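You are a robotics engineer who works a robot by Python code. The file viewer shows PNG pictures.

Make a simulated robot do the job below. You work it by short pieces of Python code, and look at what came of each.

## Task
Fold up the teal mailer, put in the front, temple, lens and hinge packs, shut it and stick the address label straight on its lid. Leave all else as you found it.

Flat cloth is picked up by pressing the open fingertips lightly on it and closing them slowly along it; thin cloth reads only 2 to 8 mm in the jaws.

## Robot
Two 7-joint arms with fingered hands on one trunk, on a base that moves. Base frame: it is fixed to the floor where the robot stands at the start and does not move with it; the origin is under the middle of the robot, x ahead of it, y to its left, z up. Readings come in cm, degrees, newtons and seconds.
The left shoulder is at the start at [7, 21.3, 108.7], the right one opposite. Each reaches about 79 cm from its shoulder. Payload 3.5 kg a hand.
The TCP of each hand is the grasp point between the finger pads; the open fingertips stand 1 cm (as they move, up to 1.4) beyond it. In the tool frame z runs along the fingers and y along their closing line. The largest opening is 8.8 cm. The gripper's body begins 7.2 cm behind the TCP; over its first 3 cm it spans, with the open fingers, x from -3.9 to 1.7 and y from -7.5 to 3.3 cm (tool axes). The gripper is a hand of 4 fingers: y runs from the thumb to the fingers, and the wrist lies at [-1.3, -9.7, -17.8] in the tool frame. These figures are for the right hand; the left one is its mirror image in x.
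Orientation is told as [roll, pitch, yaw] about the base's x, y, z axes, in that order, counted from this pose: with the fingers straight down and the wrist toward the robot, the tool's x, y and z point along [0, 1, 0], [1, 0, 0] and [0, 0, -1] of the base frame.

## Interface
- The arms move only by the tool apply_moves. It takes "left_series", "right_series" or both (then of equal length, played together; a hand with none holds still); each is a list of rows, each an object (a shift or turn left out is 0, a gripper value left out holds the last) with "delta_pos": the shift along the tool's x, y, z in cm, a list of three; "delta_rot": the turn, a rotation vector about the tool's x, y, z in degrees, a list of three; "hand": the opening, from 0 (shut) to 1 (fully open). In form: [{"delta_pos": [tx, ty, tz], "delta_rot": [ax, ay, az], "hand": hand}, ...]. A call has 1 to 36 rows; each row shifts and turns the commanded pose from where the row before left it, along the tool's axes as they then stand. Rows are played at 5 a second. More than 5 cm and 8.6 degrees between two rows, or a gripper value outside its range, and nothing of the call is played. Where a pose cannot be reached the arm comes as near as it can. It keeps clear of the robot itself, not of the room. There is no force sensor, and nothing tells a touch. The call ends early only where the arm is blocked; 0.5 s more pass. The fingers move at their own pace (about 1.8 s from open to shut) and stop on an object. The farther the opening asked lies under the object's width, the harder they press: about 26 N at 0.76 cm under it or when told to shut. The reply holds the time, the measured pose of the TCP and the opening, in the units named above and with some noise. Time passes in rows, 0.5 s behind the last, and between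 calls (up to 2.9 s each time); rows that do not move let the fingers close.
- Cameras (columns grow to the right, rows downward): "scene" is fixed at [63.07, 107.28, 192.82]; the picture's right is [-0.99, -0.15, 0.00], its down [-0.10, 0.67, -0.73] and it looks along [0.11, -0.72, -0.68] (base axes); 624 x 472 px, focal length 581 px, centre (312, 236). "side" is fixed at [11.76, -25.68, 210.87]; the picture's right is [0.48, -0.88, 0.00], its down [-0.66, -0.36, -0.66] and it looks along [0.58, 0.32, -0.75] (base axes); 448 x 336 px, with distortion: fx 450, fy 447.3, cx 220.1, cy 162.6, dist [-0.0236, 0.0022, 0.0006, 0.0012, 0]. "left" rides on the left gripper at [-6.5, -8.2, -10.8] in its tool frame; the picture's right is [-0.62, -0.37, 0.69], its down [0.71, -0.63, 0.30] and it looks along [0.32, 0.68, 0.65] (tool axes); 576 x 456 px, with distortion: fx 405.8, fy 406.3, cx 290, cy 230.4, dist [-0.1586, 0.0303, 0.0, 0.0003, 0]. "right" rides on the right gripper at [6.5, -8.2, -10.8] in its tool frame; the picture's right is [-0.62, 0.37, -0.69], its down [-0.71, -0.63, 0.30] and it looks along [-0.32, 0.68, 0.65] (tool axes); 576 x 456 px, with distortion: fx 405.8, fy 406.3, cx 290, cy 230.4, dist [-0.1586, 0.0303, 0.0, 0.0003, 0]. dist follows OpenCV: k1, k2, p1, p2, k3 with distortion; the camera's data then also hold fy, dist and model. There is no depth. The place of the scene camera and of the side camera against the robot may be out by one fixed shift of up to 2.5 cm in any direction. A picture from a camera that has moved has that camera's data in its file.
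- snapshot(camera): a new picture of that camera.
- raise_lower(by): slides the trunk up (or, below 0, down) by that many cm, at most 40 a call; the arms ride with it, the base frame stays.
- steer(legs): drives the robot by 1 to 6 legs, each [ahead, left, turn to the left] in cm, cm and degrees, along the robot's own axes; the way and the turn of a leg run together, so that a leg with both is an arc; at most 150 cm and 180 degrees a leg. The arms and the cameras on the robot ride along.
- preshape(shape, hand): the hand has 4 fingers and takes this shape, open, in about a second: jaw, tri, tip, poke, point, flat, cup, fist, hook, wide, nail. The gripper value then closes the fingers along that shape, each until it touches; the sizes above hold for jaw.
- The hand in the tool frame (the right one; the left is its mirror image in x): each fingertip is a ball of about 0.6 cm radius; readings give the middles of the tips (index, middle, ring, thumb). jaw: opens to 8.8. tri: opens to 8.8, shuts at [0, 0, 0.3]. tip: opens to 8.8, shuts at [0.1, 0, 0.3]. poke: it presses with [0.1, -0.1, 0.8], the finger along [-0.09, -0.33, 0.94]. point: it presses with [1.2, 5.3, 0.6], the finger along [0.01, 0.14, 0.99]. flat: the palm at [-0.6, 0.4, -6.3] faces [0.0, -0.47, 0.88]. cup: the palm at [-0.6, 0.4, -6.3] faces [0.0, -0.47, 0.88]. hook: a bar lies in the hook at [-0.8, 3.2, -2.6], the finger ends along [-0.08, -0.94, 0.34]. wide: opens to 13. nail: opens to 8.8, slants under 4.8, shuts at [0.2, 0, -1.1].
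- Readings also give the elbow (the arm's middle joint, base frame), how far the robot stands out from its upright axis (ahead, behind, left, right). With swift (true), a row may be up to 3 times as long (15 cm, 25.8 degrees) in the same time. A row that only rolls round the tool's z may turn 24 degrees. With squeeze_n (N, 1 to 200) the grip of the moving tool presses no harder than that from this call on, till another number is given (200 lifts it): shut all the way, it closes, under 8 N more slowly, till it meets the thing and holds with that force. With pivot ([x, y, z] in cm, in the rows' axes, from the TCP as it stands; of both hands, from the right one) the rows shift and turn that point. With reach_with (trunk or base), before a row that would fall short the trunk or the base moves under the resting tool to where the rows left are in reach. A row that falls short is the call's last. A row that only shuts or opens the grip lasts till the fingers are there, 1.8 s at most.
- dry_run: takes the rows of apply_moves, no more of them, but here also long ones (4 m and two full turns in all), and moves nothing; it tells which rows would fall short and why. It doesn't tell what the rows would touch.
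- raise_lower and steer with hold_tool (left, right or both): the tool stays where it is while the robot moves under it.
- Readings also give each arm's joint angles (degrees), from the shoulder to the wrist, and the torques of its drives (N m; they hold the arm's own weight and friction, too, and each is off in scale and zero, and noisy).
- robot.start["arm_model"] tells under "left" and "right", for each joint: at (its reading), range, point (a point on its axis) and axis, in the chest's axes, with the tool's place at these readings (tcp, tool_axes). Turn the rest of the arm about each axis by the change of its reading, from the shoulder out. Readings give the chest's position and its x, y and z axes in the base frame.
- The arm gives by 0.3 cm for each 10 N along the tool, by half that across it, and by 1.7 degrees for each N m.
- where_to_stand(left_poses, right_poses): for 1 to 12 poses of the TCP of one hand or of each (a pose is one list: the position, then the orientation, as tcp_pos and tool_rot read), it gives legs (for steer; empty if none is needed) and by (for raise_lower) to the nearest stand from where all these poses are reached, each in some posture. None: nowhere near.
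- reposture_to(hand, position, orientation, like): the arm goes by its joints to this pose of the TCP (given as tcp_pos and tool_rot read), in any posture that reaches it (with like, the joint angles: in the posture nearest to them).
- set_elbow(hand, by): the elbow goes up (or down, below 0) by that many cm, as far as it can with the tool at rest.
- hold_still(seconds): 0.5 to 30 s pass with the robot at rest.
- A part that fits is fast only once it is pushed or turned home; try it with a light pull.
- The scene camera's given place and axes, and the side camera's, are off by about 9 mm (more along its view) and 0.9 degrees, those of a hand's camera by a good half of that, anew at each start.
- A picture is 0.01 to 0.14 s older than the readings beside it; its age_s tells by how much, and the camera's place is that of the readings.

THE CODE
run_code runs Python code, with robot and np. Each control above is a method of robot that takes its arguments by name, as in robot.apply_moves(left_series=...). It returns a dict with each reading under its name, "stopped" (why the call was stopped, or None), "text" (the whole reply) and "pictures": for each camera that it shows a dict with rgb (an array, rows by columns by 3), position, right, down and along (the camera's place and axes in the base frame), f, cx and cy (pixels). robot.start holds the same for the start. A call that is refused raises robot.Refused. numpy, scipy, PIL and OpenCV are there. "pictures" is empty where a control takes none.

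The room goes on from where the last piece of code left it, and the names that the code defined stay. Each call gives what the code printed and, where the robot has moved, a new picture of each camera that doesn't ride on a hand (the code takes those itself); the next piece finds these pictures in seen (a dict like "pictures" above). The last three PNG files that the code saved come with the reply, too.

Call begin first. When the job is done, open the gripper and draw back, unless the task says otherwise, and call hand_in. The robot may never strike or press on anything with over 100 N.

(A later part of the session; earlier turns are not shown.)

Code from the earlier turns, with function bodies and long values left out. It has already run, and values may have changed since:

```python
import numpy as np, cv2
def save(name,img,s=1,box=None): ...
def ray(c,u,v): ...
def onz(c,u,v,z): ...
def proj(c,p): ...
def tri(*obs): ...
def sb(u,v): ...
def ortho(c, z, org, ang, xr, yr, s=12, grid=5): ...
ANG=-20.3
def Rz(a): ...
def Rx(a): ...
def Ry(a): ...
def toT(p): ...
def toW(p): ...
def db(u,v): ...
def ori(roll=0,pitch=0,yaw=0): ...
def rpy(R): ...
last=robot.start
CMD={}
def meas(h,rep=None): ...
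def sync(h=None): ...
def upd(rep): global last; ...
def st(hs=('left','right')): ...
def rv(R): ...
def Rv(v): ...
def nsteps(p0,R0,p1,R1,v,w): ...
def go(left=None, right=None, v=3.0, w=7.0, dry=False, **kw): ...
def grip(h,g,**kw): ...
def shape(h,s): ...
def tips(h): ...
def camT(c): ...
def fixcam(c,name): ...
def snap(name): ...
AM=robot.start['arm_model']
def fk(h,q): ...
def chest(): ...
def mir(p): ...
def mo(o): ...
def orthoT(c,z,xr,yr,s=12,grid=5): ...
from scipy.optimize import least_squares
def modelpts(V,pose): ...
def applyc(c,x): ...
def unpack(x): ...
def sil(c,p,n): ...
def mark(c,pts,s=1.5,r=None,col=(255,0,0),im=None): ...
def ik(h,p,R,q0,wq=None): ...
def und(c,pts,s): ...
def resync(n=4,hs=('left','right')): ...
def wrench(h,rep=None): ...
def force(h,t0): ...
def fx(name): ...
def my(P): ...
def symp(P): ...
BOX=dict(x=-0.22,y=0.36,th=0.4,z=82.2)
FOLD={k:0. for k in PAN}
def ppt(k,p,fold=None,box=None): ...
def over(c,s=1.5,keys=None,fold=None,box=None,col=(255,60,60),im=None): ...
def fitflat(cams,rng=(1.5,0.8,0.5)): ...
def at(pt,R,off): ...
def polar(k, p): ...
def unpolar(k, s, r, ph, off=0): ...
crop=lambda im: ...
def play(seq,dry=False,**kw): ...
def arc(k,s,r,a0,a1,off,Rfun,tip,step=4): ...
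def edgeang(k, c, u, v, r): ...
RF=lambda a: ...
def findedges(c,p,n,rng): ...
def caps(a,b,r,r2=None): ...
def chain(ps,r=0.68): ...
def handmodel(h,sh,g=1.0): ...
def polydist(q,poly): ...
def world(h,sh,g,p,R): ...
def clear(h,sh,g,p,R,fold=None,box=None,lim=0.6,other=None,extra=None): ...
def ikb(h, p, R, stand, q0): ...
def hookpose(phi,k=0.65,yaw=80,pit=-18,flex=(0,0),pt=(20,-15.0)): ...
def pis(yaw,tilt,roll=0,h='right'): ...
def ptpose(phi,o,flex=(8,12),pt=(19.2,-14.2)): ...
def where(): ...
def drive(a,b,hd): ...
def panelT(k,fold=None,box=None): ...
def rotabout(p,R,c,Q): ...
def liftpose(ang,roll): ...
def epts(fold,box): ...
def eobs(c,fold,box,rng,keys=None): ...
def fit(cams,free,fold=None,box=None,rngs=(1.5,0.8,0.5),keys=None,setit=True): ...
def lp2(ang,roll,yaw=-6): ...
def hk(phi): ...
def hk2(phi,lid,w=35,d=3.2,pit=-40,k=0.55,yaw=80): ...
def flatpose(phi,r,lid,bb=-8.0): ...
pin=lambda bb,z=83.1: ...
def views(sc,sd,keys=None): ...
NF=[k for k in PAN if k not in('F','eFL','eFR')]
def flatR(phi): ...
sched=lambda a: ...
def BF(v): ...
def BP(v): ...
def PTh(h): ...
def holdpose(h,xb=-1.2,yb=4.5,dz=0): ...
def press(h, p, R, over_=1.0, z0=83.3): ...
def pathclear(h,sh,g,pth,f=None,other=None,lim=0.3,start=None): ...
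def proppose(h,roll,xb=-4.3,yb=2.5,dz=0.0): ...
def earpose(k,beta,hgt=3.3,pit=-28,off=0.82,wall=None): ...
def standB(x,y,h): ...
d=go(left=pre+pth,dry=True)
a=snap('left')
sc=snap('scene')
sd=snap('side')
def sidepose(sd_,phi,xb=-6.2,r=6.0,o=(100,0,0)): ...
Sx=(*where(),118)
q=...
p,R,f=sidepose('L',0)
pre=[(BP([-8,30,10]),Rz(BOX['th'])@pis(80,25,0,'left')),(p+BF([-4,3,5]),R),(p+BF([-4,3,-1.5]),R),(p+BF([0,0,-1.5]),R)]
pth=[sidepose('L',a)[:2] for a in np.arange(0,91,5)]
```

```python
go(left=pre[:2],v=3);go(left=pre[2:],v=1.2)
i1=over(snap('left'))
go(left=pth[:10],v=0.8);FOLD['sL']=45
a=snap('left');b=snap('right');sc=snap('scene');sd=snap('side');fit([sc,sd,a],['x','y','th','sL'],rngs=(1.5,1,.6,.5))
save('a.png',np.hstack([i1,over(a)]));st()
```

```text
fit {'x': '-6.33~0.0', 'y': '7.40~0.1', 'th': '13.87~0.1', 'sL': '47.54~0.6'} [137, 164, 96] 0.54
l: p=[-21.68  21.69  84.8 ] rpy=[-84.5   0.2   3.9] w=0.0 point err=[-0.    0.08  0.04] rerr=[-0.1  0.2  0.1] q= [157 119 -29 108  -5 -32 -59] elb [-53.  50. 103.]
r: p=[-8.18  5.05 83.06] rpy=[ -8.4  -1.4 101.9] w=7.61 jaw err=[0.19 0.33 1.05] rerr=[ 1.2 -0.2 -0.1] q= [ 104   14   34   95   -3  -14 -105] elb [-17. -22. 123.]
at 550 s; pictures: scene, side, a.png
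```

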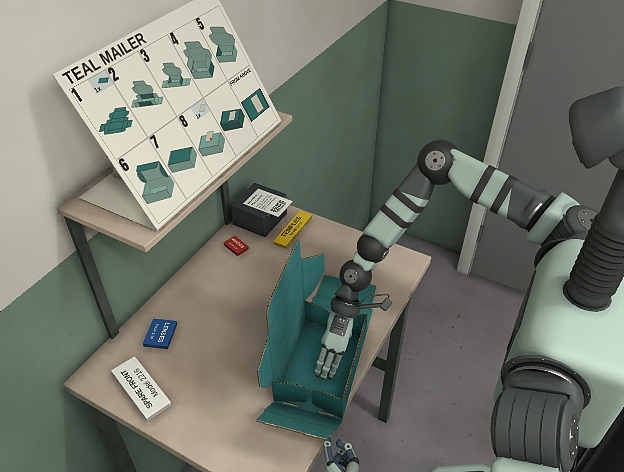

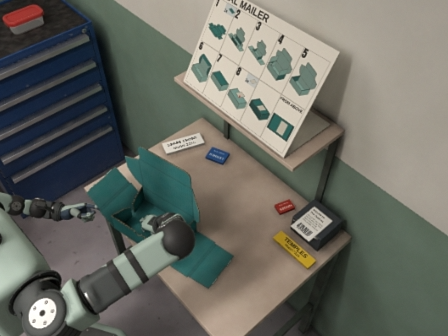

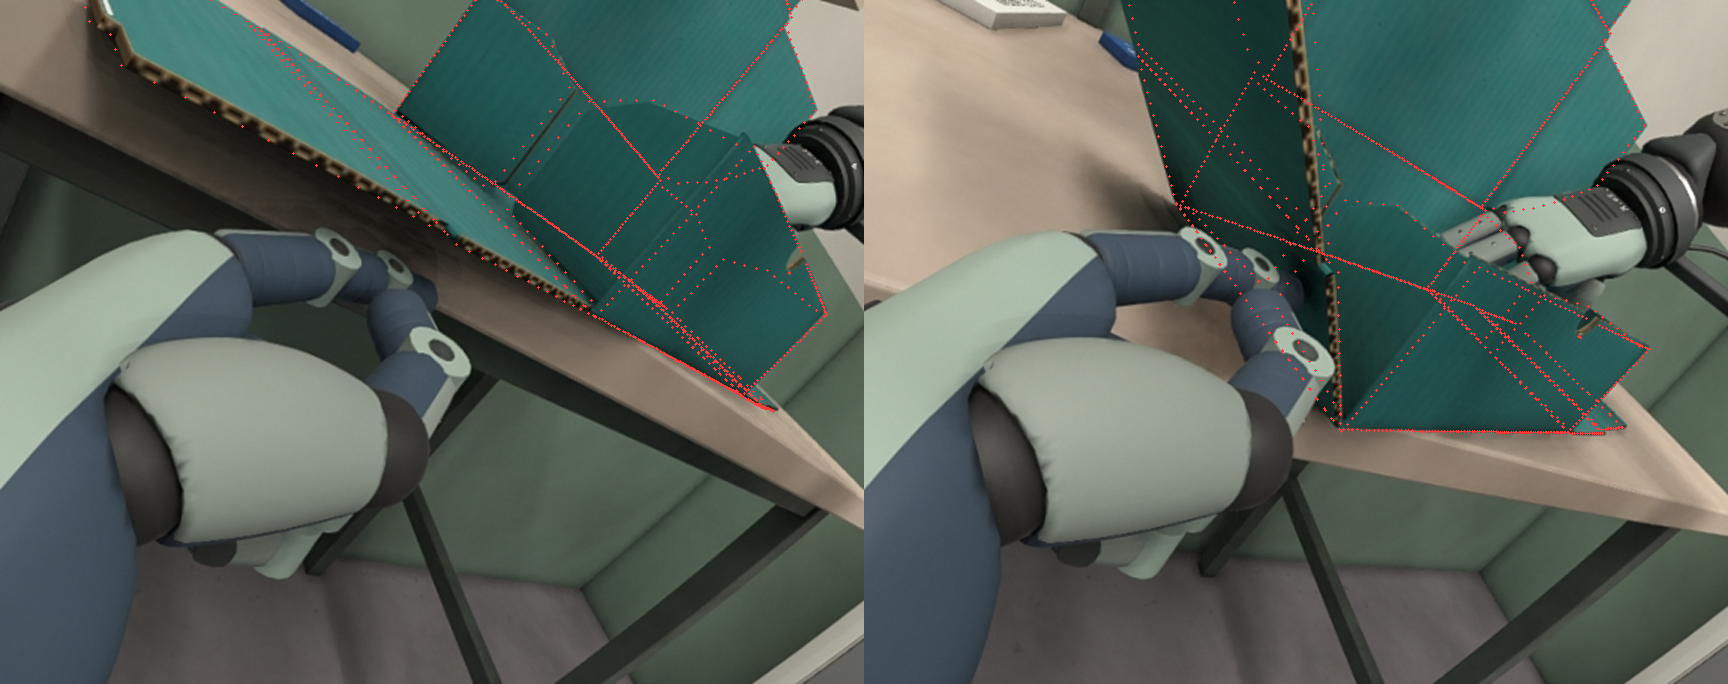

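```python
go(left=[sidepose('L',a)[:2] for a in np.arange(50,81,5)],v=0.8);FOLD['sL']=81
a=snap('left');sc=snap('scene');sd=snap('side');fit([sc,sd,a],['x','y','th','sL'],rngs=(1,.6,.5));i1=over(a)
go(left=[sidepose('L',a)[:2] for a in (84,87,89)],v=0.5);FOLD['sL']=89
upd(robot.hold_still(seconds=25))
a=snap('left');b=snap('right');sc=snap('scene');sd=snap('side');fit([sc,sd,a],['x','y','th','sL'],rngs=(1,.6,.5))
save('a.png',np.hstack([over(a),over(b)]));save('b.png',views(sc,sd))
```

```text
fit {'x': '-6.36~0.0', 'y': '7.44~0.0', 'th': '13.44~0.1', 'sL': '82.05~0.4'} [167, 143, 100] 0.26
fit {'x': '-6.28~0.0', 'y': '7.54~0.0', 'th': '13.52~0.1', 'sL': '90.39~0.4'} [133, 145, 107] 0.44
at 587 s; pictures: scene, side, a.png, b.png
```

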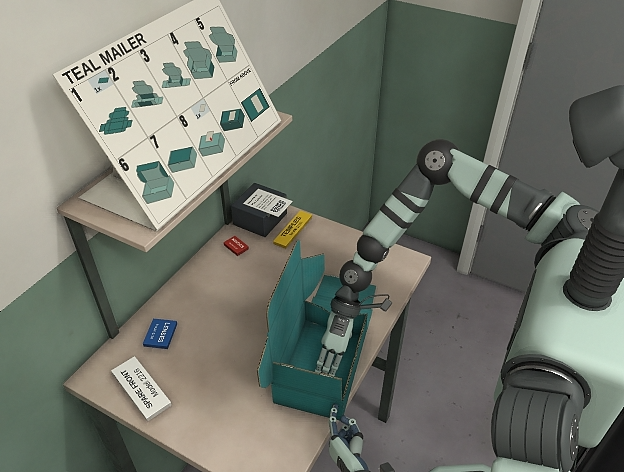

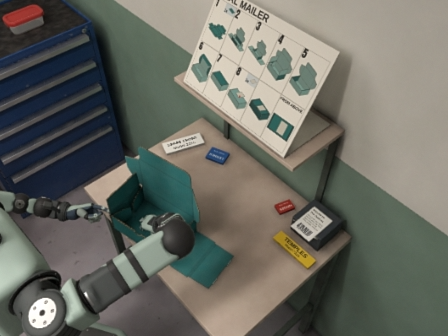

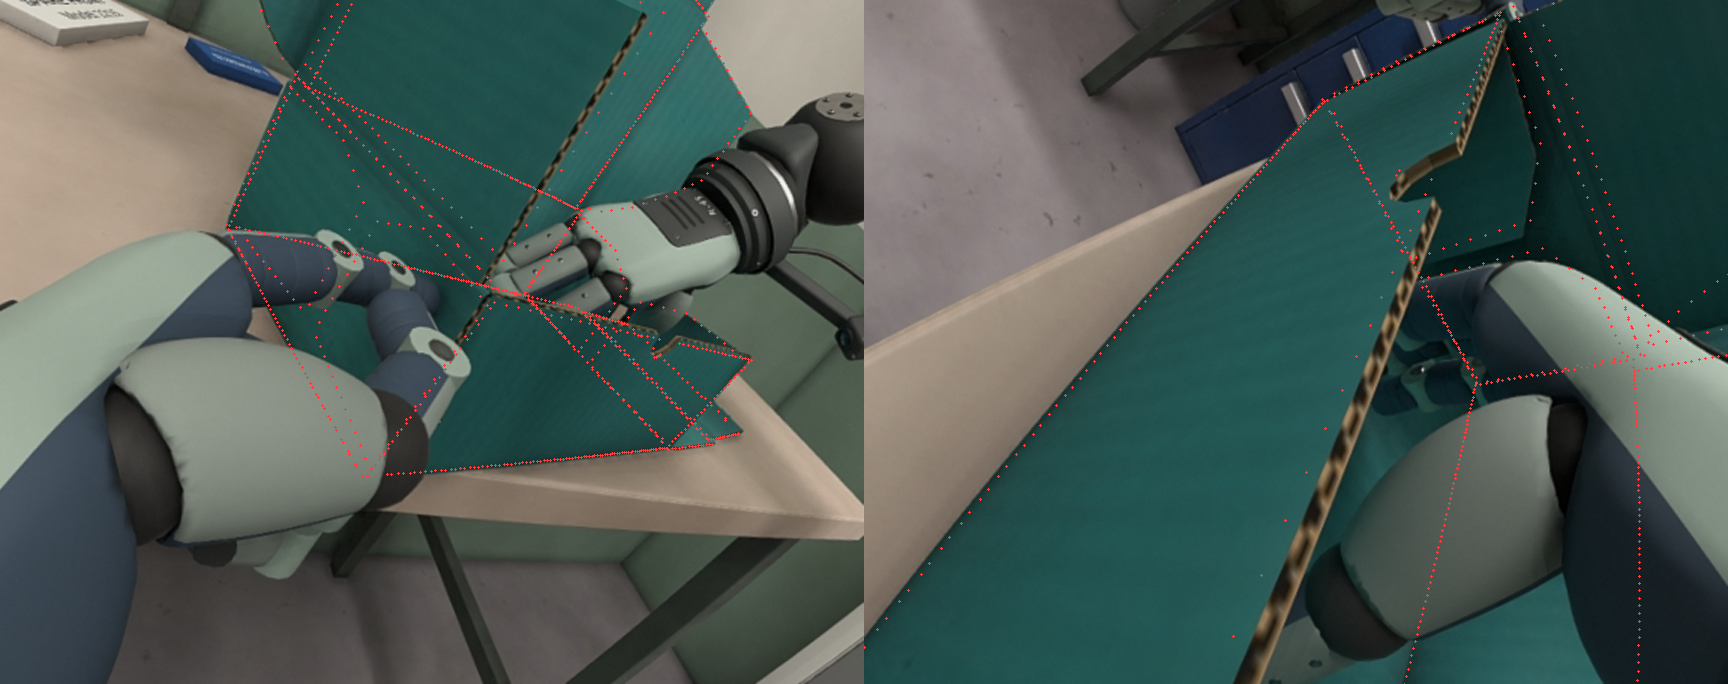

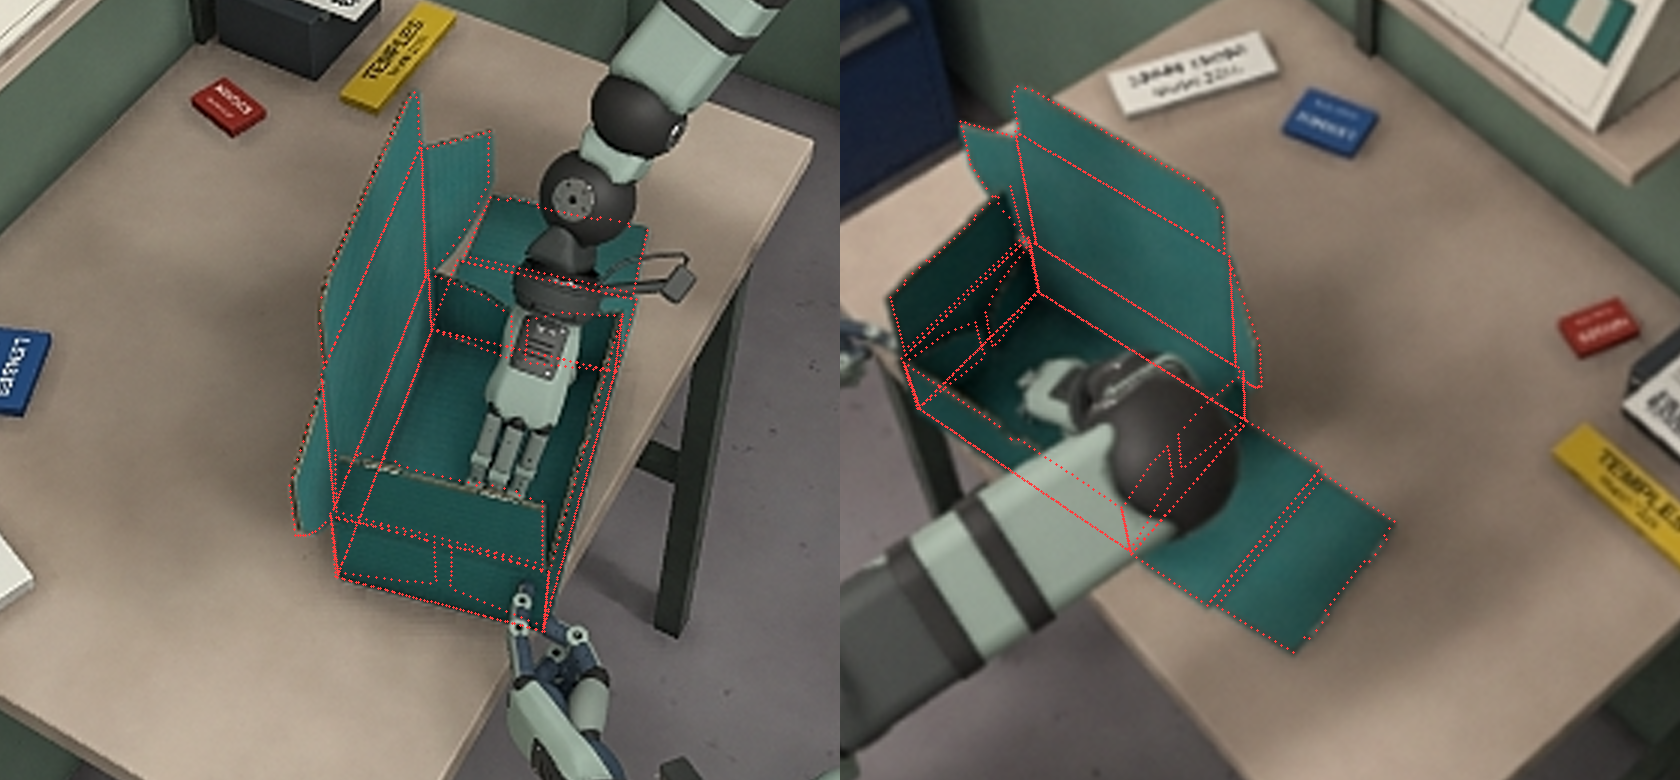

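```python
go(left=[(CMD['left'][0]+BF([0,3,-0.3]),),(CMD['left'][0]+BF([0,9,3]),)],v=1.2)
go(right=(CMD['right'][0]+[0,0,2.2],),v=1)
grip('right',0.65)
p,R=proppose('right',8,xb=-2.2,yb=4.0)
print(clear('right','jaw',0.65,p+[0,0,0.9],R,lim=1))
go(right=(np.r_[p[:2],84.7],R),v=1);press('right',p,R,over_=1.3);st(['right']);print((tips('right')-BP([0,0,0]))@Rz(BOX['th']))
a=snap('left');sc=snap('scene');sd=snap('side');FOLD['sL']=78;fit([sc,sd,a],['x','y','th','sL'],rngs=(2,1.5,1,.6,.5))
save('a.png',over(a))
def rollpose(sd_,th,d=4.2,ht=3.4,side=90,xb=-0.9):
    sg=1 if sd_=='L' else -1
    f={**FOLD,'s'+sd_:side,'p'+sd_:th/2,'i'+sd_:th/2}
    loc=lambda p:(p-BP([0,0,0]))@Rz(BOX['th'])
    Pf=loc(ppt('i'+sd_,[xb,sg*(19.9+d),-0.82],f));Pt=loc(ppt('s'+sd_,[xb,sg*(11.65+ht),-0.82],f))
    if th<75:
        f75={**f,'p'+sd_:37.5,'i'+sd_:37.5,'s'+sd_:90}
        D=loc(ppt('i'+sd_,[xb,sg*(19.9+d),-0.82],f75))-loc(ppt('s'+sd_,[xb,sg*(11.65+ht),-0.82],f75))
    else: D=Pf-Pt
    w=np.linalg.norm(D);pit=-np.degrees(np.arctan2(D[2],abs(D[1])));R=Rz(BOX['th'])@ori(0,pit,-sg*90)
    g=(w-1.2)/8.8
    return BP(Pf-D/2)-R@[0,0,0.25],R,g,f
q=last['left_joint angles']
for th,side in[(0,70),(0,90),(30,90),(60,90),(75,90),(90,90),(120,90),(150,90),(170,90),(180,90)]:
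    p,R,g,f=rollpose('L',th,side=side);q,e,w=ikb('left',p,R,Sx,q)
    print(th,p,rpy(Rz(-BOX['th'])@R)[1].round(),round(g,2),q,e,clear('left','jaw',g,p,R,f,other=('right','jaw',.65,*meas('right')),lim=0.4),'|',clear('right','jaw',.65,*meas('right'),f,lim=-0.3))
```

```text
index/base:-0.1 index/table:0.0 middle/base:-0.0 thumb/base:-0.0 middle/table:0.1 thumb/table:0.1 ring/base:0.5 ring/table:0.6
r: p=[-7.4   3.47 83.28] rpy=[ -8.5  -0.9 101.6] w=5.86 jaw err=[0.08 0.33 1.26] rerr=[ 0.7 -0.4  0.1] q= [ 105   15   32   94   -4  -15 -105] elb [-17. -23. 123.]
[[-2.31 -0.44  0.75]
 [-1.03 -0.34  1.05]
 [ 0.29 -0.32  1.5 ]
 [-2.12 -7.43  0.75]]
fit {'x': '-6.37~0.0', 'y': '7.47~0.0', 'th': '13.47~0.1', 'sL': '67.47~0.5'} [168, 158, 99] 0.25
0 [-11.76  26.14  90.47] -53.0 0.81 [ 80.  58.  36.  81. -66. -52. -86.] 0.0 middle/iL:0.0 index/iL:0.1 ring/iL:0.2 | 
0 [-10.78  22.04  91.5 ] -53.0 0.81 [ 86.  54.  32.  88. -60. -45. -91.] 0.0 middle/iL:-0.0 index/iL:0.1 ring/iL:0.2 | 
30 [-10.23  19.73  91.33] -53.0 0.81 [ 86.  51.  32.  89. -59. -42. -93.] 0.0 middle/iL:-0.1 index/iL:0.0 ring/iL:0.3 | 
60 [-9.76 17.79 90.03] -53.0 0.81 [ 83.  48.  34.  88. -59. -39. -94.] 0.0 middle/iL:-0.1 index/iL:0.0 ring/iL:0.2 | 
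75 [-9.6  17.12 89.05] -53.0 0.81 [ 81.  47.  35.  86. -59. -39. -94.] 0.0 middle/iL:-0.1 index/iL:0.0 thumb/sL:0.0 ring/iL:0.2 | 
90 [-9.55 16.9  88.52] -45.0 0.74 [ 89.  46.  28.  92. -51. -34. -98.] 0.0 middle/iL:-0.1 index/iL:0.0 thumb/sL:0.0 ring/iL:0.2 | 
120 [-9.54 16.87 87.38] -30.0 0.58 [ 103.   41.   19.   99.  -37.  -25. -100.] 0.0 index/iL:0.0 middle/iL:-0.0 thumb/sL:0.0 ring/iL:0.1 | 
150 [-9.67 17.38 86.41] -15.0 0.36 [112.  33.  15. 104. -25. -18. -97.] 0.0 index/iL:0.0 middle/iL:-0.0 thumb/sL:0.0 ring/iL:0.1 | 
170 [-9.8  17.95 85.98] -5.0 0.21 [117.  27.  14. 106. -18. -15. -93.] 0.0 index/iL:0.0 middle/iL:0.0 ring/iL:0.0 thumb/sL:0.0 ring/eBL:0.3 index/eFL:0.4 | 
180 [-9.88 18.28 85.85] 0.0 0.12 [119.  24.  14. 107. -14. -14. -91.] 0.0 index/eFL:-0.3 ring/eBL:-0.3 middle/eBL:-0.1 middle/eFL:-0.1 index/iL:0.0 middle/iL:0.0 ring/iL:0.0 thumb/sL:0.0 |
at 597 s; pictures: scene, side, a.png
```

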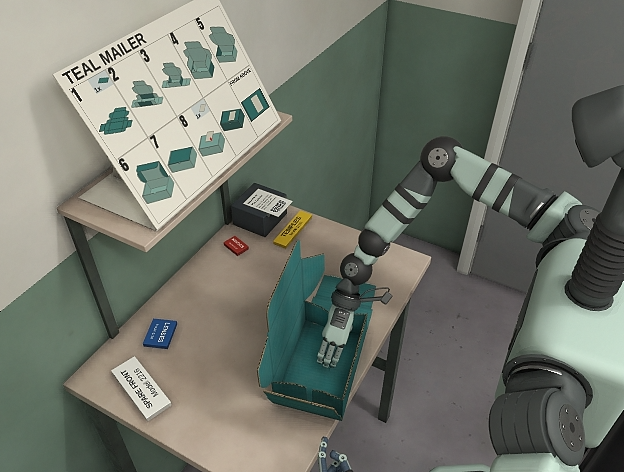

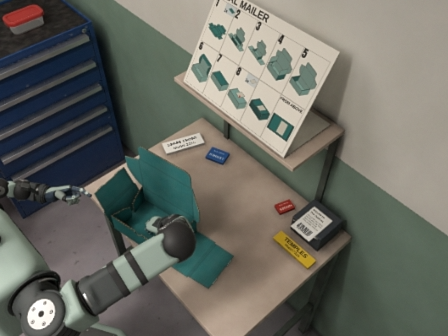

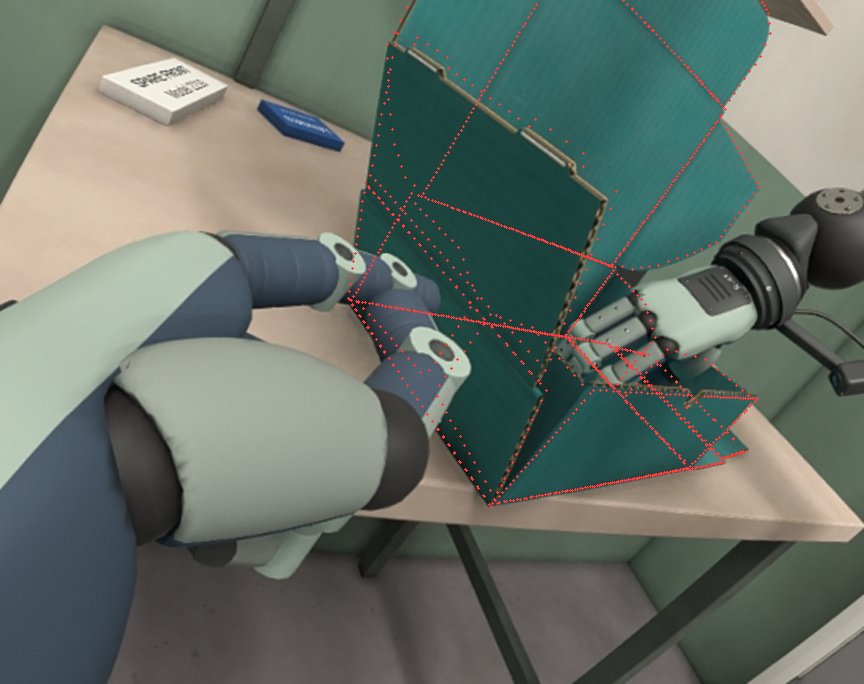

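```python
FOLD['sL']=65
p,R,g,f=rollpose('L',0,side=55)
go(left=[(BP([-4,31,10]),Rz(BOX['th'])@ori(-30,-50,-90))],v=2.5)
shape('left','jaw');grip('left',g,squeeze_n=200)
pre=[(p+BF([0,4,0]),R),(p,R)];print(pathclear('left','jaw',g,pre))
pth=[rollpose('L',0,side=s)[:2] for s in(60,66,72,78,84,90)]+[rollpose('L',t)[:2] for t in np.arange(7.5,76,7.5)]
pth2=[rollpose('L',t)[:3] for t in (83,90)]
d=go(left=pre+pth,dry=True);print(d[:100])
go(left=pre,v=2);go(left=pth,v=1);go(left=pth2,v=1)
FOLD.update(sL=90,pL=45,iL=45)
a=snap('left');b=snap('right');sc=snap('scene');sd=snap('side');fit([sc,sd,a],['x','y','th'],rngs=(1,.6,.5),keys=['sR','iR','lid','tuck','wL','wR','base'])
save('a.png',np.hstack([over(a),over(b)]));save('b.png',views(sc,sd));st();print(last['left_fingertips'])
```

```text
['left hand out of reach, approached as far as the arm can: row 6 (row 6: joint 1 at its end (1 is at the shoulder); short by 0.9 cm and 7.0 degrees)', "left joints allow a turn about the tool's z of: [0.0, -210.0]"]
l: p=[-20.58  30.73  90.88] rpy=[-73.9 -26.3 -18.2] w=0.03 point err=[0. 0. 0.] rerr=[0. 0. 0.] q= [169 114 -16  91  24 -66 -86] elb [-49.  51. 106.]
r: p=[-7.37  3.45 83.25] rpy=[ -8.2  -0.8 101.7] w=5.49 jaw err=[0.11 0.31 1.23] rerr=[ 0.6 -0.1  0.2] q= [ 105   15   32   94   -4  -15 -105] elb [-17. -23. 123.]
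Traceback (most recent call last):
  File "code83", line 4, in <module>
    go(left=[(BP([-4,31,10]),Rz(BOX['th'])@ori(-30,-50,-90))],v=2.5)
    ~~^^^^^^^^^^^^^^^^^^^^^^^^^^^^^^^^^^^^^^^^^^^^^^^^^^^^^^^^^^^^^^
  File "code6", line 51, in go
    return play(seq,dry=dry,**kw)
  File "code28", line 23, in play
    st();raise RuntimeError('stopped')
         ^^^^^^^^^^^^^^^^^^^^^^^^^^^^^
RuntimeError: stopped
at 599 s; pictures: scene, side
```

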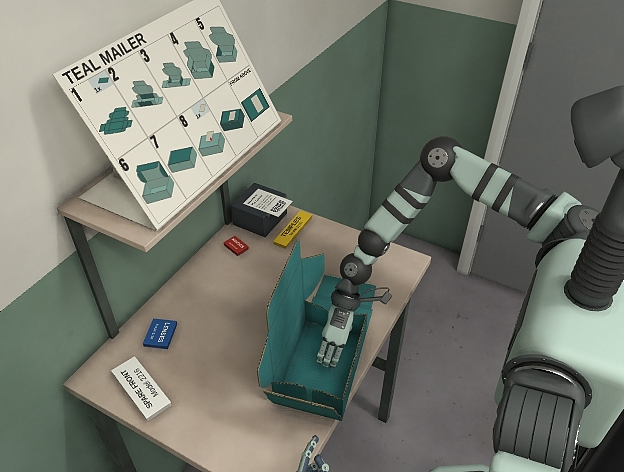

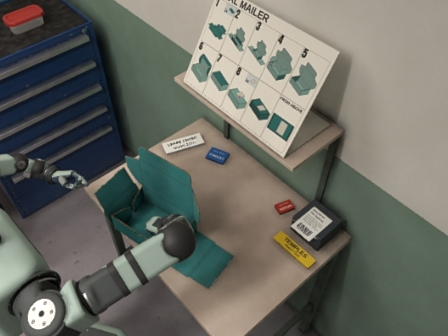

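```python
def jpath(h,q1,sh,g):
    q0=np.array(last[h+'_joint angles']);c,C=chest();out=[]
    for t in np.linspace(0,1,9):
        p,R,pts,_=fk(h,q0+(q1-q0)*t);out.append((c+C@p,clear(h,sh,g,c+C@p,C@R,lim=3),(c+C@pts[3]).round()))
    for o in out: print(*o)
pt_,Rt=BP([-5,34,16]),Rz(BOX['th'])@ori(0,-40,-85)
q1,e=ik('left',pt_,Rt,[90,58,30,85,-50,-45,-86]);print(q1,e)
jpath('left',q1,'point',1)
def repost(h,p,R,q):
    upd(robot.reposture_to(hand=h,position=[float(x) for x in toW(p)],orientation=[float(x) for x in rpy(Rz(ANG)@R)],like=[float(x) for x in q]));upd(robot.hold_still(seconds=0.5));sync(h)
```

```text
[131.38  64.8  -21.7   87.89 -77.16 -57.   -76.16] 0.0026194072518907485
[-20.8   30.77  91.02]  [-50.  51. 106.]
[-20.4   33.91  90.16]  [-50.  53. 109.]
[-20.08  36.79  90.01]  [-50.  53. 111.]
[-19.76  39.16  90.52]  [-49.  54. 114.]
[-19.43  40.85  91.58]  [-48.  54. 117.]
[-19.12  41.71  93.02]  [-47.  54. 119.]
[-18.88  41.71  94.69]  [-45.  54. 121.]
[-18.85  40.89  96.45]  [-42.  53. 123.]
[-19.15  39.37  98.2 ]  [-40.  52. 124.]
at 599 s; pictures: none, as the robot has not moved
```

```python
def ikn(h,p,R,qpref):
    c,C=chest();pl=C.T@(np.array(p)-c);Rl=C.T@R;rg=np.array(AM[h]['range']);qp=np.clip(np.array(qpref,float),rg[:,0]+3.1,rg[:,1]-3.1)
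    f=lambda q,w:np.r_[fk(h,q)[0]-pl,rv(fk(h,q)[1]@Rl.T)*0.3,(q-qp)*w]
    q=qp
    for w in(0.05,0.005): s=least_squares(f,q,args=(w,),bounds=(rg[:,0]+3,rg[:,1]-3));q=s.x
    return q,np.linalg.norm(s.fun[:6])
q1,e=ikn('left',pt_,Rt,[95,58,30,85,-45,-45,-90]);print(q1,e);jpath('left',q1,'point',1)
repost('left',pt_,Rt,q1);st(['left'])
p,R,g,f=rollpose('L',0,side=55)
shape('left','jaw');grip('left',g,squeeze_n=200)
pre=[(p+BF([0,4,0]),R),(p,R)];print(pathclear('left','jaw',g,pre))
pth=[rollpose('L',0,side=s)[:2] for s in(60,66,72,78,84,90)]+[rollpose('L',t)[:2] for t in np.arange(7.5,76,7.5)]
pth2=[rollpose('L',t)[:3] for t in (83,90)]
d=go(left=pre+pth,dry=True);print(d[:100])
if d.startswith('every'):
    go(left=pre,v=2);go(left=pth,v=1);go(left=pth2,v=1)
    FOLD.update(sL=90,pL=45,iL=45)
    a=snap('left');b=snap('right');sc=snap('scene');sd=snap('side');fit([sc,sd,a],['x','y','th'],rngs=(1,.6,.5),keys=['sR','iR','lid','tuck','wL','wR','base'])
    save('a.png',np.hstack([over(a),over(b)]));save('b.png',views(sc,sd));st();print(last['left_fingertips'])
```

```text
[133.83  66.29 -21.47  88.87 -73.16 -58.64 -78.05] 0.016039742353856867
[-20.8   30.77  91.02]  [-50.  51. 106.]
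[-20.41  33.74  90.31]  [-50.  53. 108.]
[-20.08  36.45  90.25]  [-50.  53. 111.]
[-19.77  38.7   90.79]  [-49.  54. 114.]
[-19.46  40.32  91.82]  [-48.  54. 116.]
[-19.17  41.2   93.2 ]  [-47.  54. 119.]
[-18.95  41.31  94.81]  [-45.  54. 121.]
[-18.91  40.67  96.5 ]  [-43.  53. 123.]
[-19.14  39.37  98.2 ]  [-40.  53. 124.]
l: p=[-19.07  39.33  98.14] rpy=[ -0.2 -40.1 -71.1] w=0.03 point err=[0. 0. 0.] rerr=[0. 0. 0.] q= [138  67 -24  91 -71 -59 -80] elb [-41.  53. 125.]
[]
every row is in reach
left fingertips at the last pose, as now bent (base frame): [[70.9, 39.7, 92.2
fit {'x': '-6.44~0.0', 'y': '7.52~0.1', 'th': '13.55~0.1'} [104, 112, 10] 0.24
l: p=[-9.76 16.84 88.62] rpy=[  0.5 -44.8 -76.9] w=6.86 jaw err=[-0.21 -0.06  0.1 ] rerr=[ 0.3 -0.3 -0. ] q= [  86   48   35   91  -45  -36 -101] elb [-28.  46. 115.]
r: p=[-7.38  3.5  83.24] rpy=[ -8.4  -0.5 101.6] w=5.7 jaw err=[0.1  0.36 1.22] rerr=[ 0.3 -0.4  0.1] q= [ 104   15   32   94   -4  -15 -105] elb [-16. -22. 124.]
[[-0.55, 3.89, 0.39], [0.88, 3.99, 0.4], [2.31, 3.47, 0.04], [-0.03, -3.67, 0.25]]
at 612 s; pictures: scene, side, a.png, b.png
```

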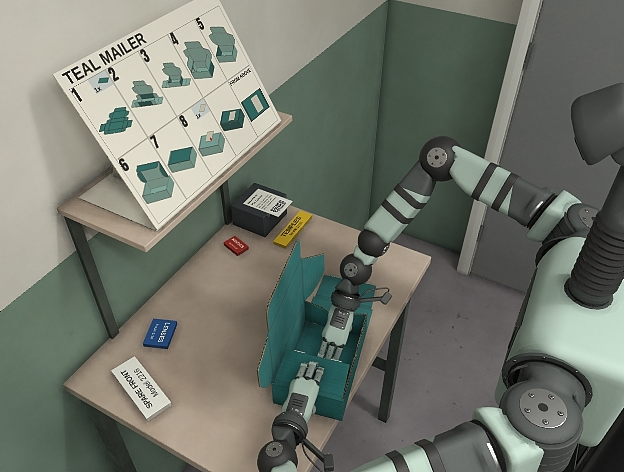

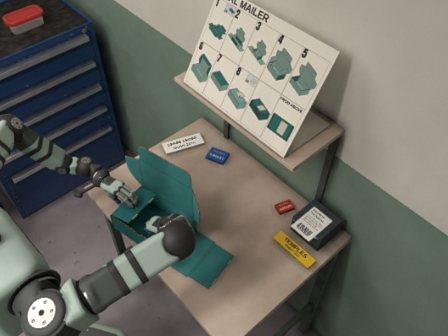

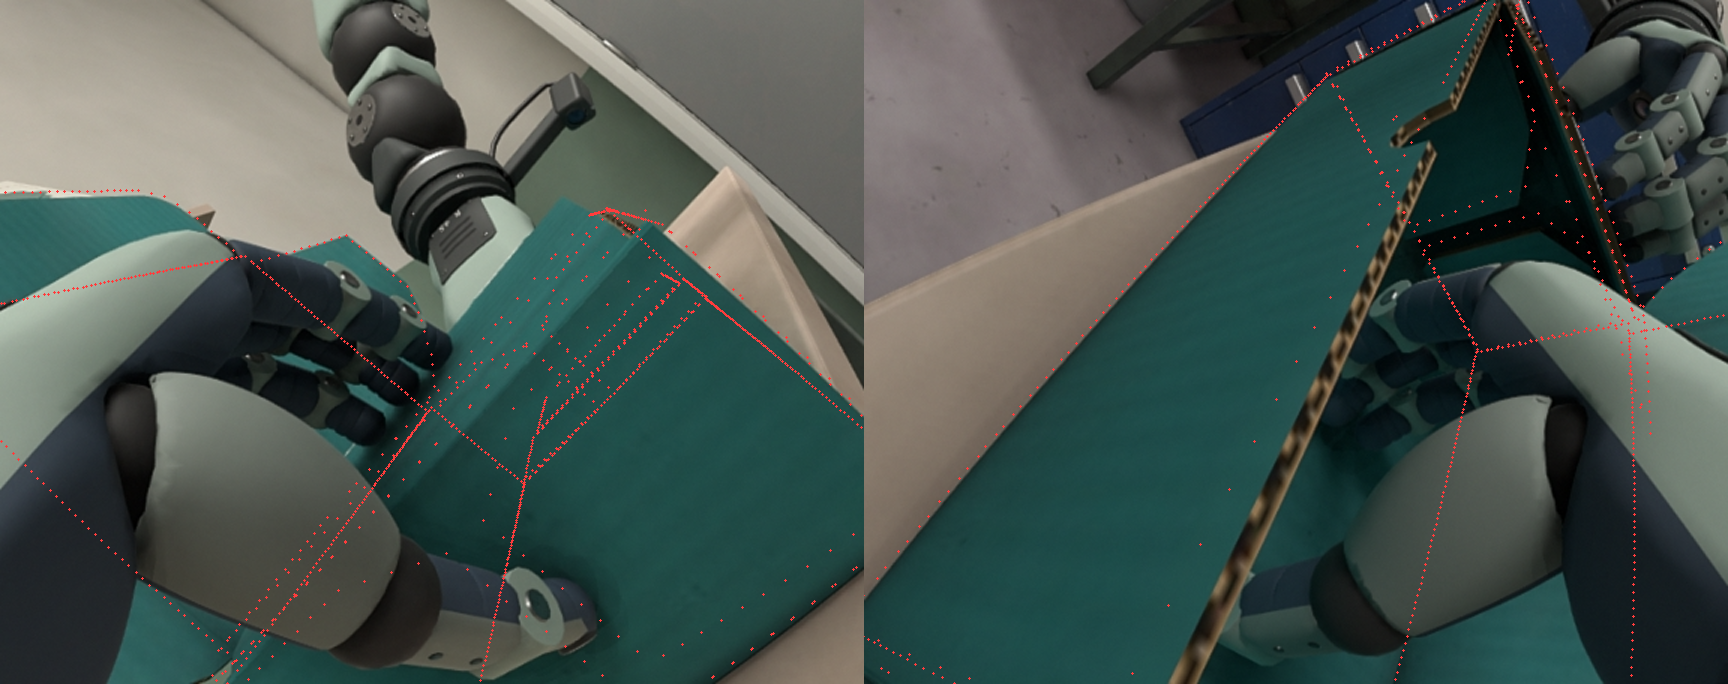

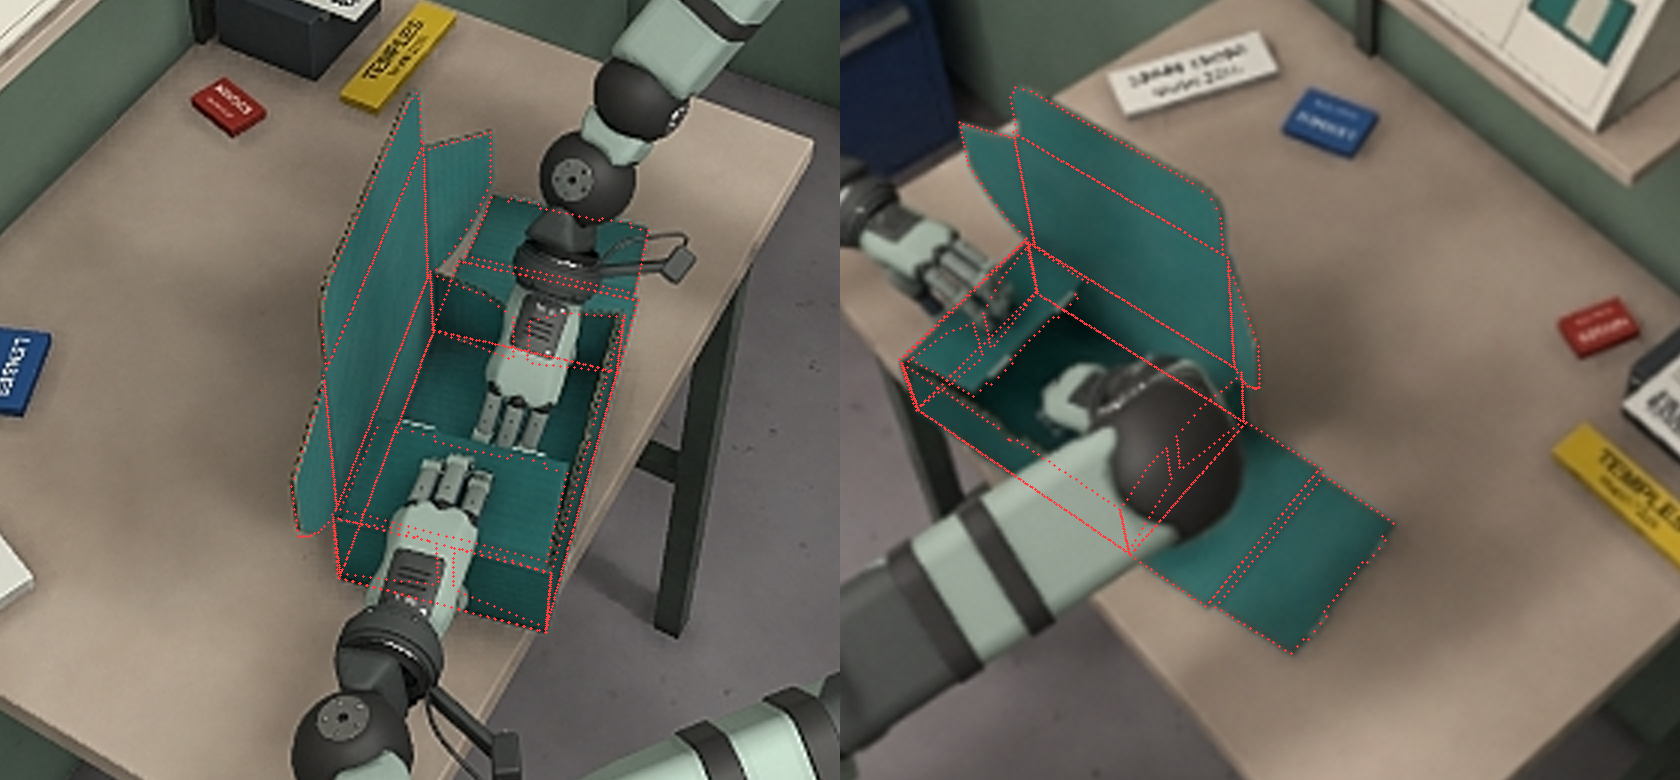

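```python
def rows(h,L,**kw): return play({h:[(x[0],x[1],x[2] if len(x)>2 else None) for x in L]},**kw)
rows('left',[rollpose('L',t)[:3] for t in np.arange(97.5,151,7.5)])
FOLD.update(sL=90,pL=75,iL=75)
a=snap('left');b=snap('right');sc=snap('scene');sd=snap('side')
save('a.png',np.hstack([over(a,keys=['sL','iL','pL','base']),over(b,keys=['sL','iL','pL','base'])]));save('b.png',views(sc,sd,['sL','iL','pL','base']));st();print(last['left_fingertips'])
```

```text
l: p=[-9.89 17.27 86.48] rpy=[  0.4 -15.  -76.8] w=4.04 jaw err=[-0.13 -0.16  0.07] rerr=[ 0.1 -0.4 -0.2] q= [ 110   38   22  104  -18  -19 -101] elb [-26.  43. 124.]
r: p=[-7.39  3.46 83.24] rpy=[ -8.4  -0.5 101.6] w=5.68 jaw err=[0.09 0.32 1.22] rerr=[ 0.3 -0.4  0.1] q= [ 105   15   32   95   -4  -15 -105] elb [-17. -23. 124.]
[[-0.48, 2.84, 0.32], [0.87, 2.74, 0.27], [2.3, 2.84, -0.02], [-0.11, -2.18, 0.19]]
at 615 s; pictures: scene, side, a.png, b.png
```

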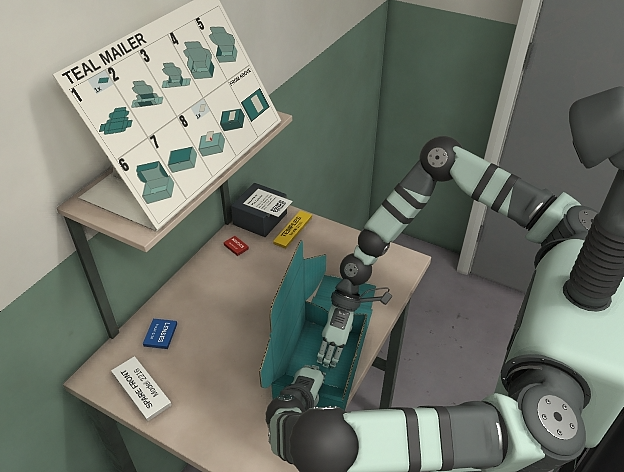

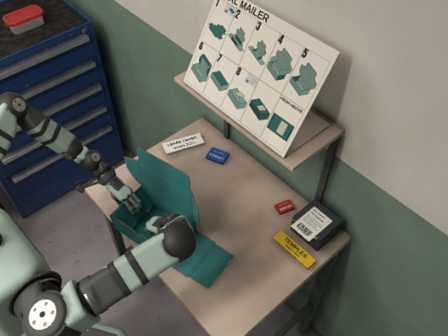

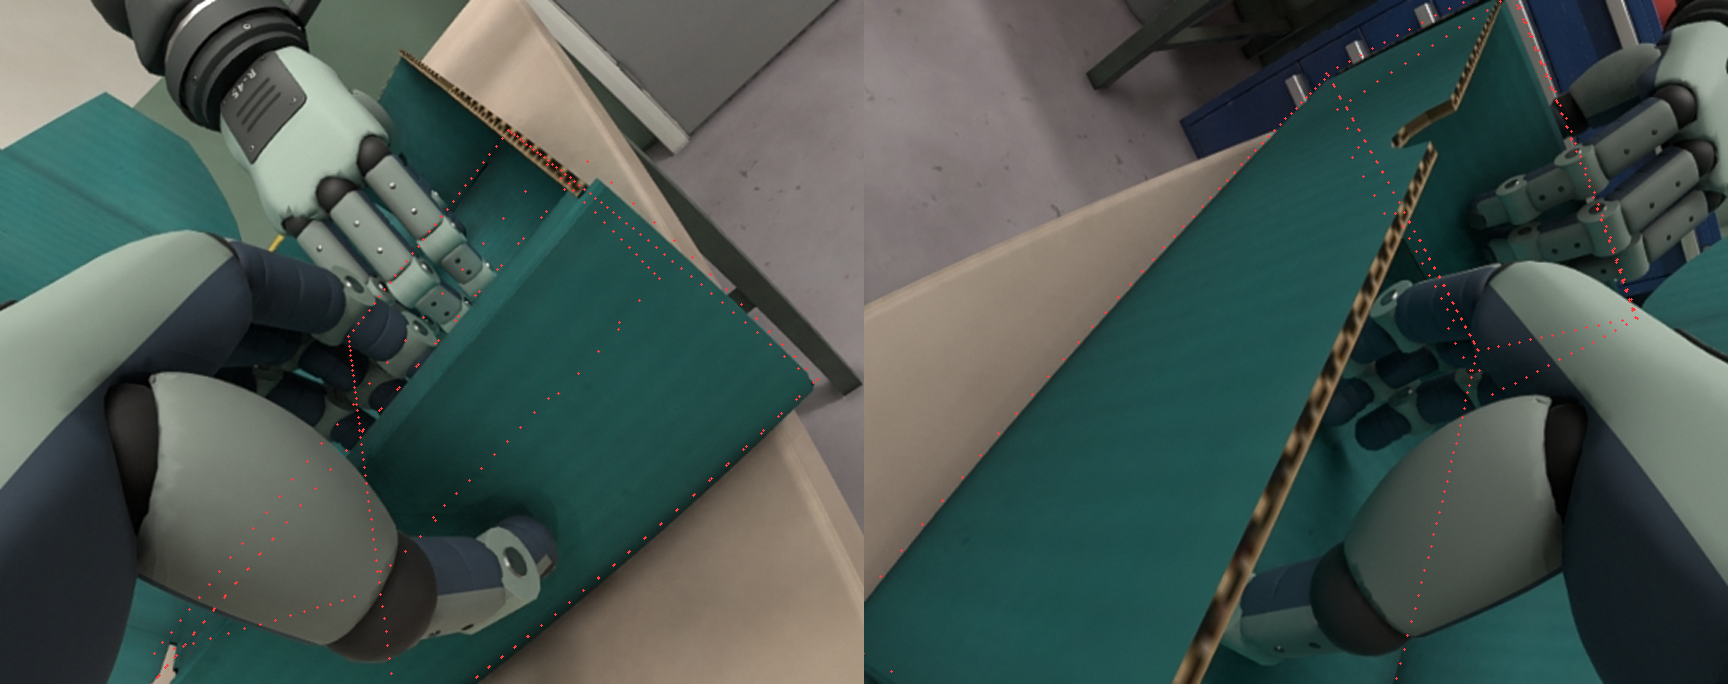

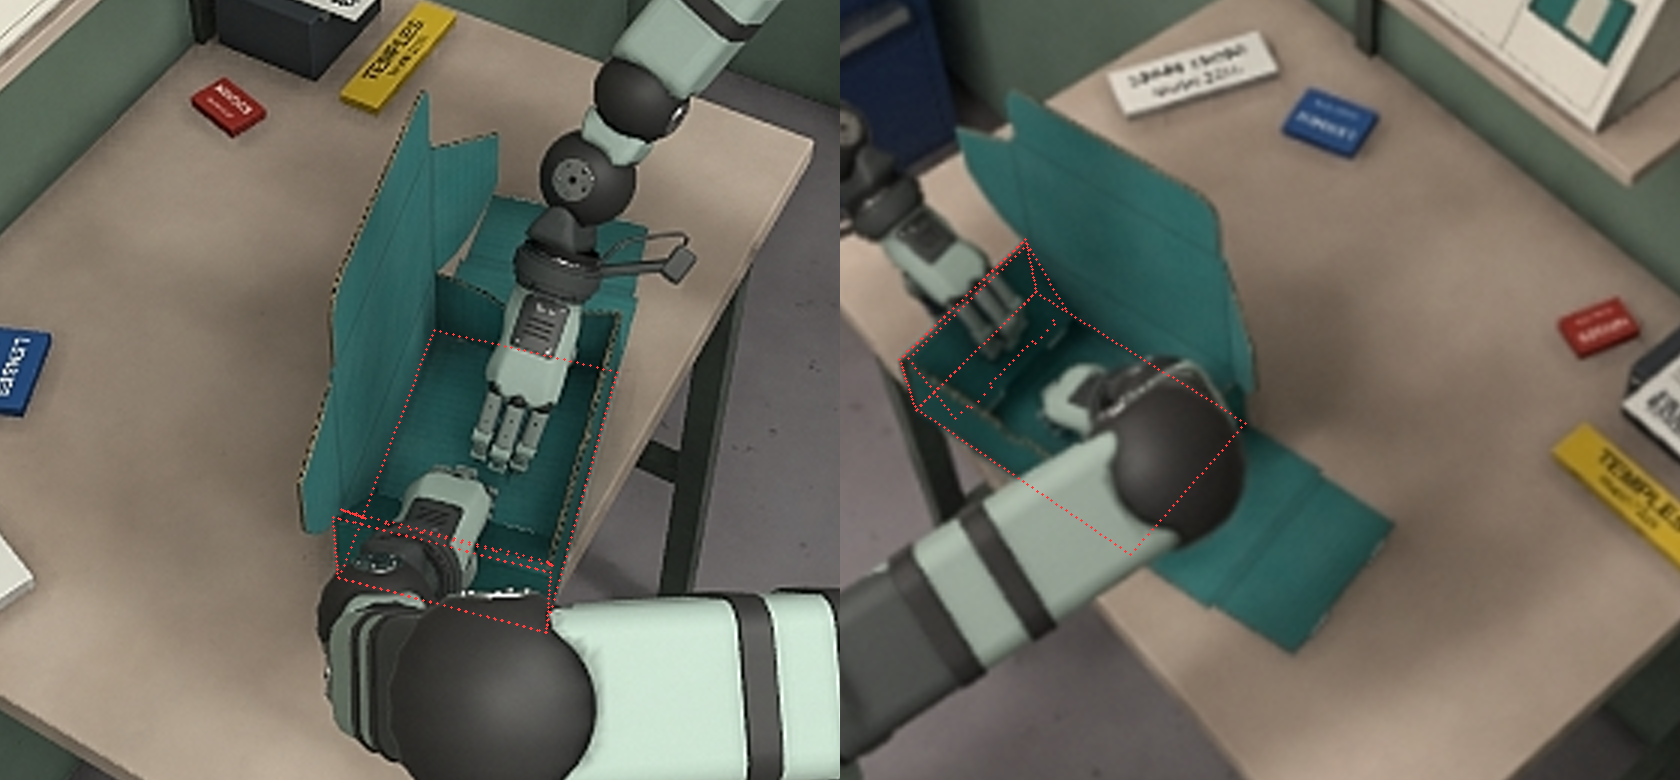

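```python
rows('left',[rollpose('L',t)[:3] for t in (157.5,165,172.5,180)])
st(['left']);print(last['left_fingertips'])
KL=['sL','iL','pL','base'];FOLD.update(pL=90,iL=90,B=90.5,F=91)
i1=over(snap('right'),keys=KL)
grip('left',0.0);st(['left']);print(last['left_fingertips'])
a=snap('left');b=snap('right');sc=snap('scene');sd=snap('side')
save('a.png',np.hstack([over(a,keys=KL),over(b,keys=KL)]));save('b.png',views(sc,sd,KL))
```

```text
l: p=[-10.1   18.12  85.97] rpy=[  0.3   0.2 -76.7] w=2.81 jaw err=[-0.13 -0.2   0.12] rerr=[ 0.3 -0.2 -0.3] q= [117  28  20 106  -7 -14 -94] elb [-24.  39. 128.]
[[-0.59, 2.08, 0.42], [0.92, 2.02, 0.3], [2.31, 2.69, -0.07], [-0.13, -1.38, 0.1]]
l: p=[-10.11  18.1   85.99] rpy=[  0.3   0.2 -76.7] w=2.35 jaw err=[-0.13 -0.22  0.14] rerr=[ 0.3 -0.2 -0.3] q= [117  28  20 106  -7 -14 -94] elb [-24.  39. 128.]
[[-0.45, 1.83, 0.36], [1.02, 1.96, 0.31], [2.3, 2.31, 0.05], [-0.06, -1.04, 0.09]]
at 617 s; pictures: scene, side, a.png, b.png
```

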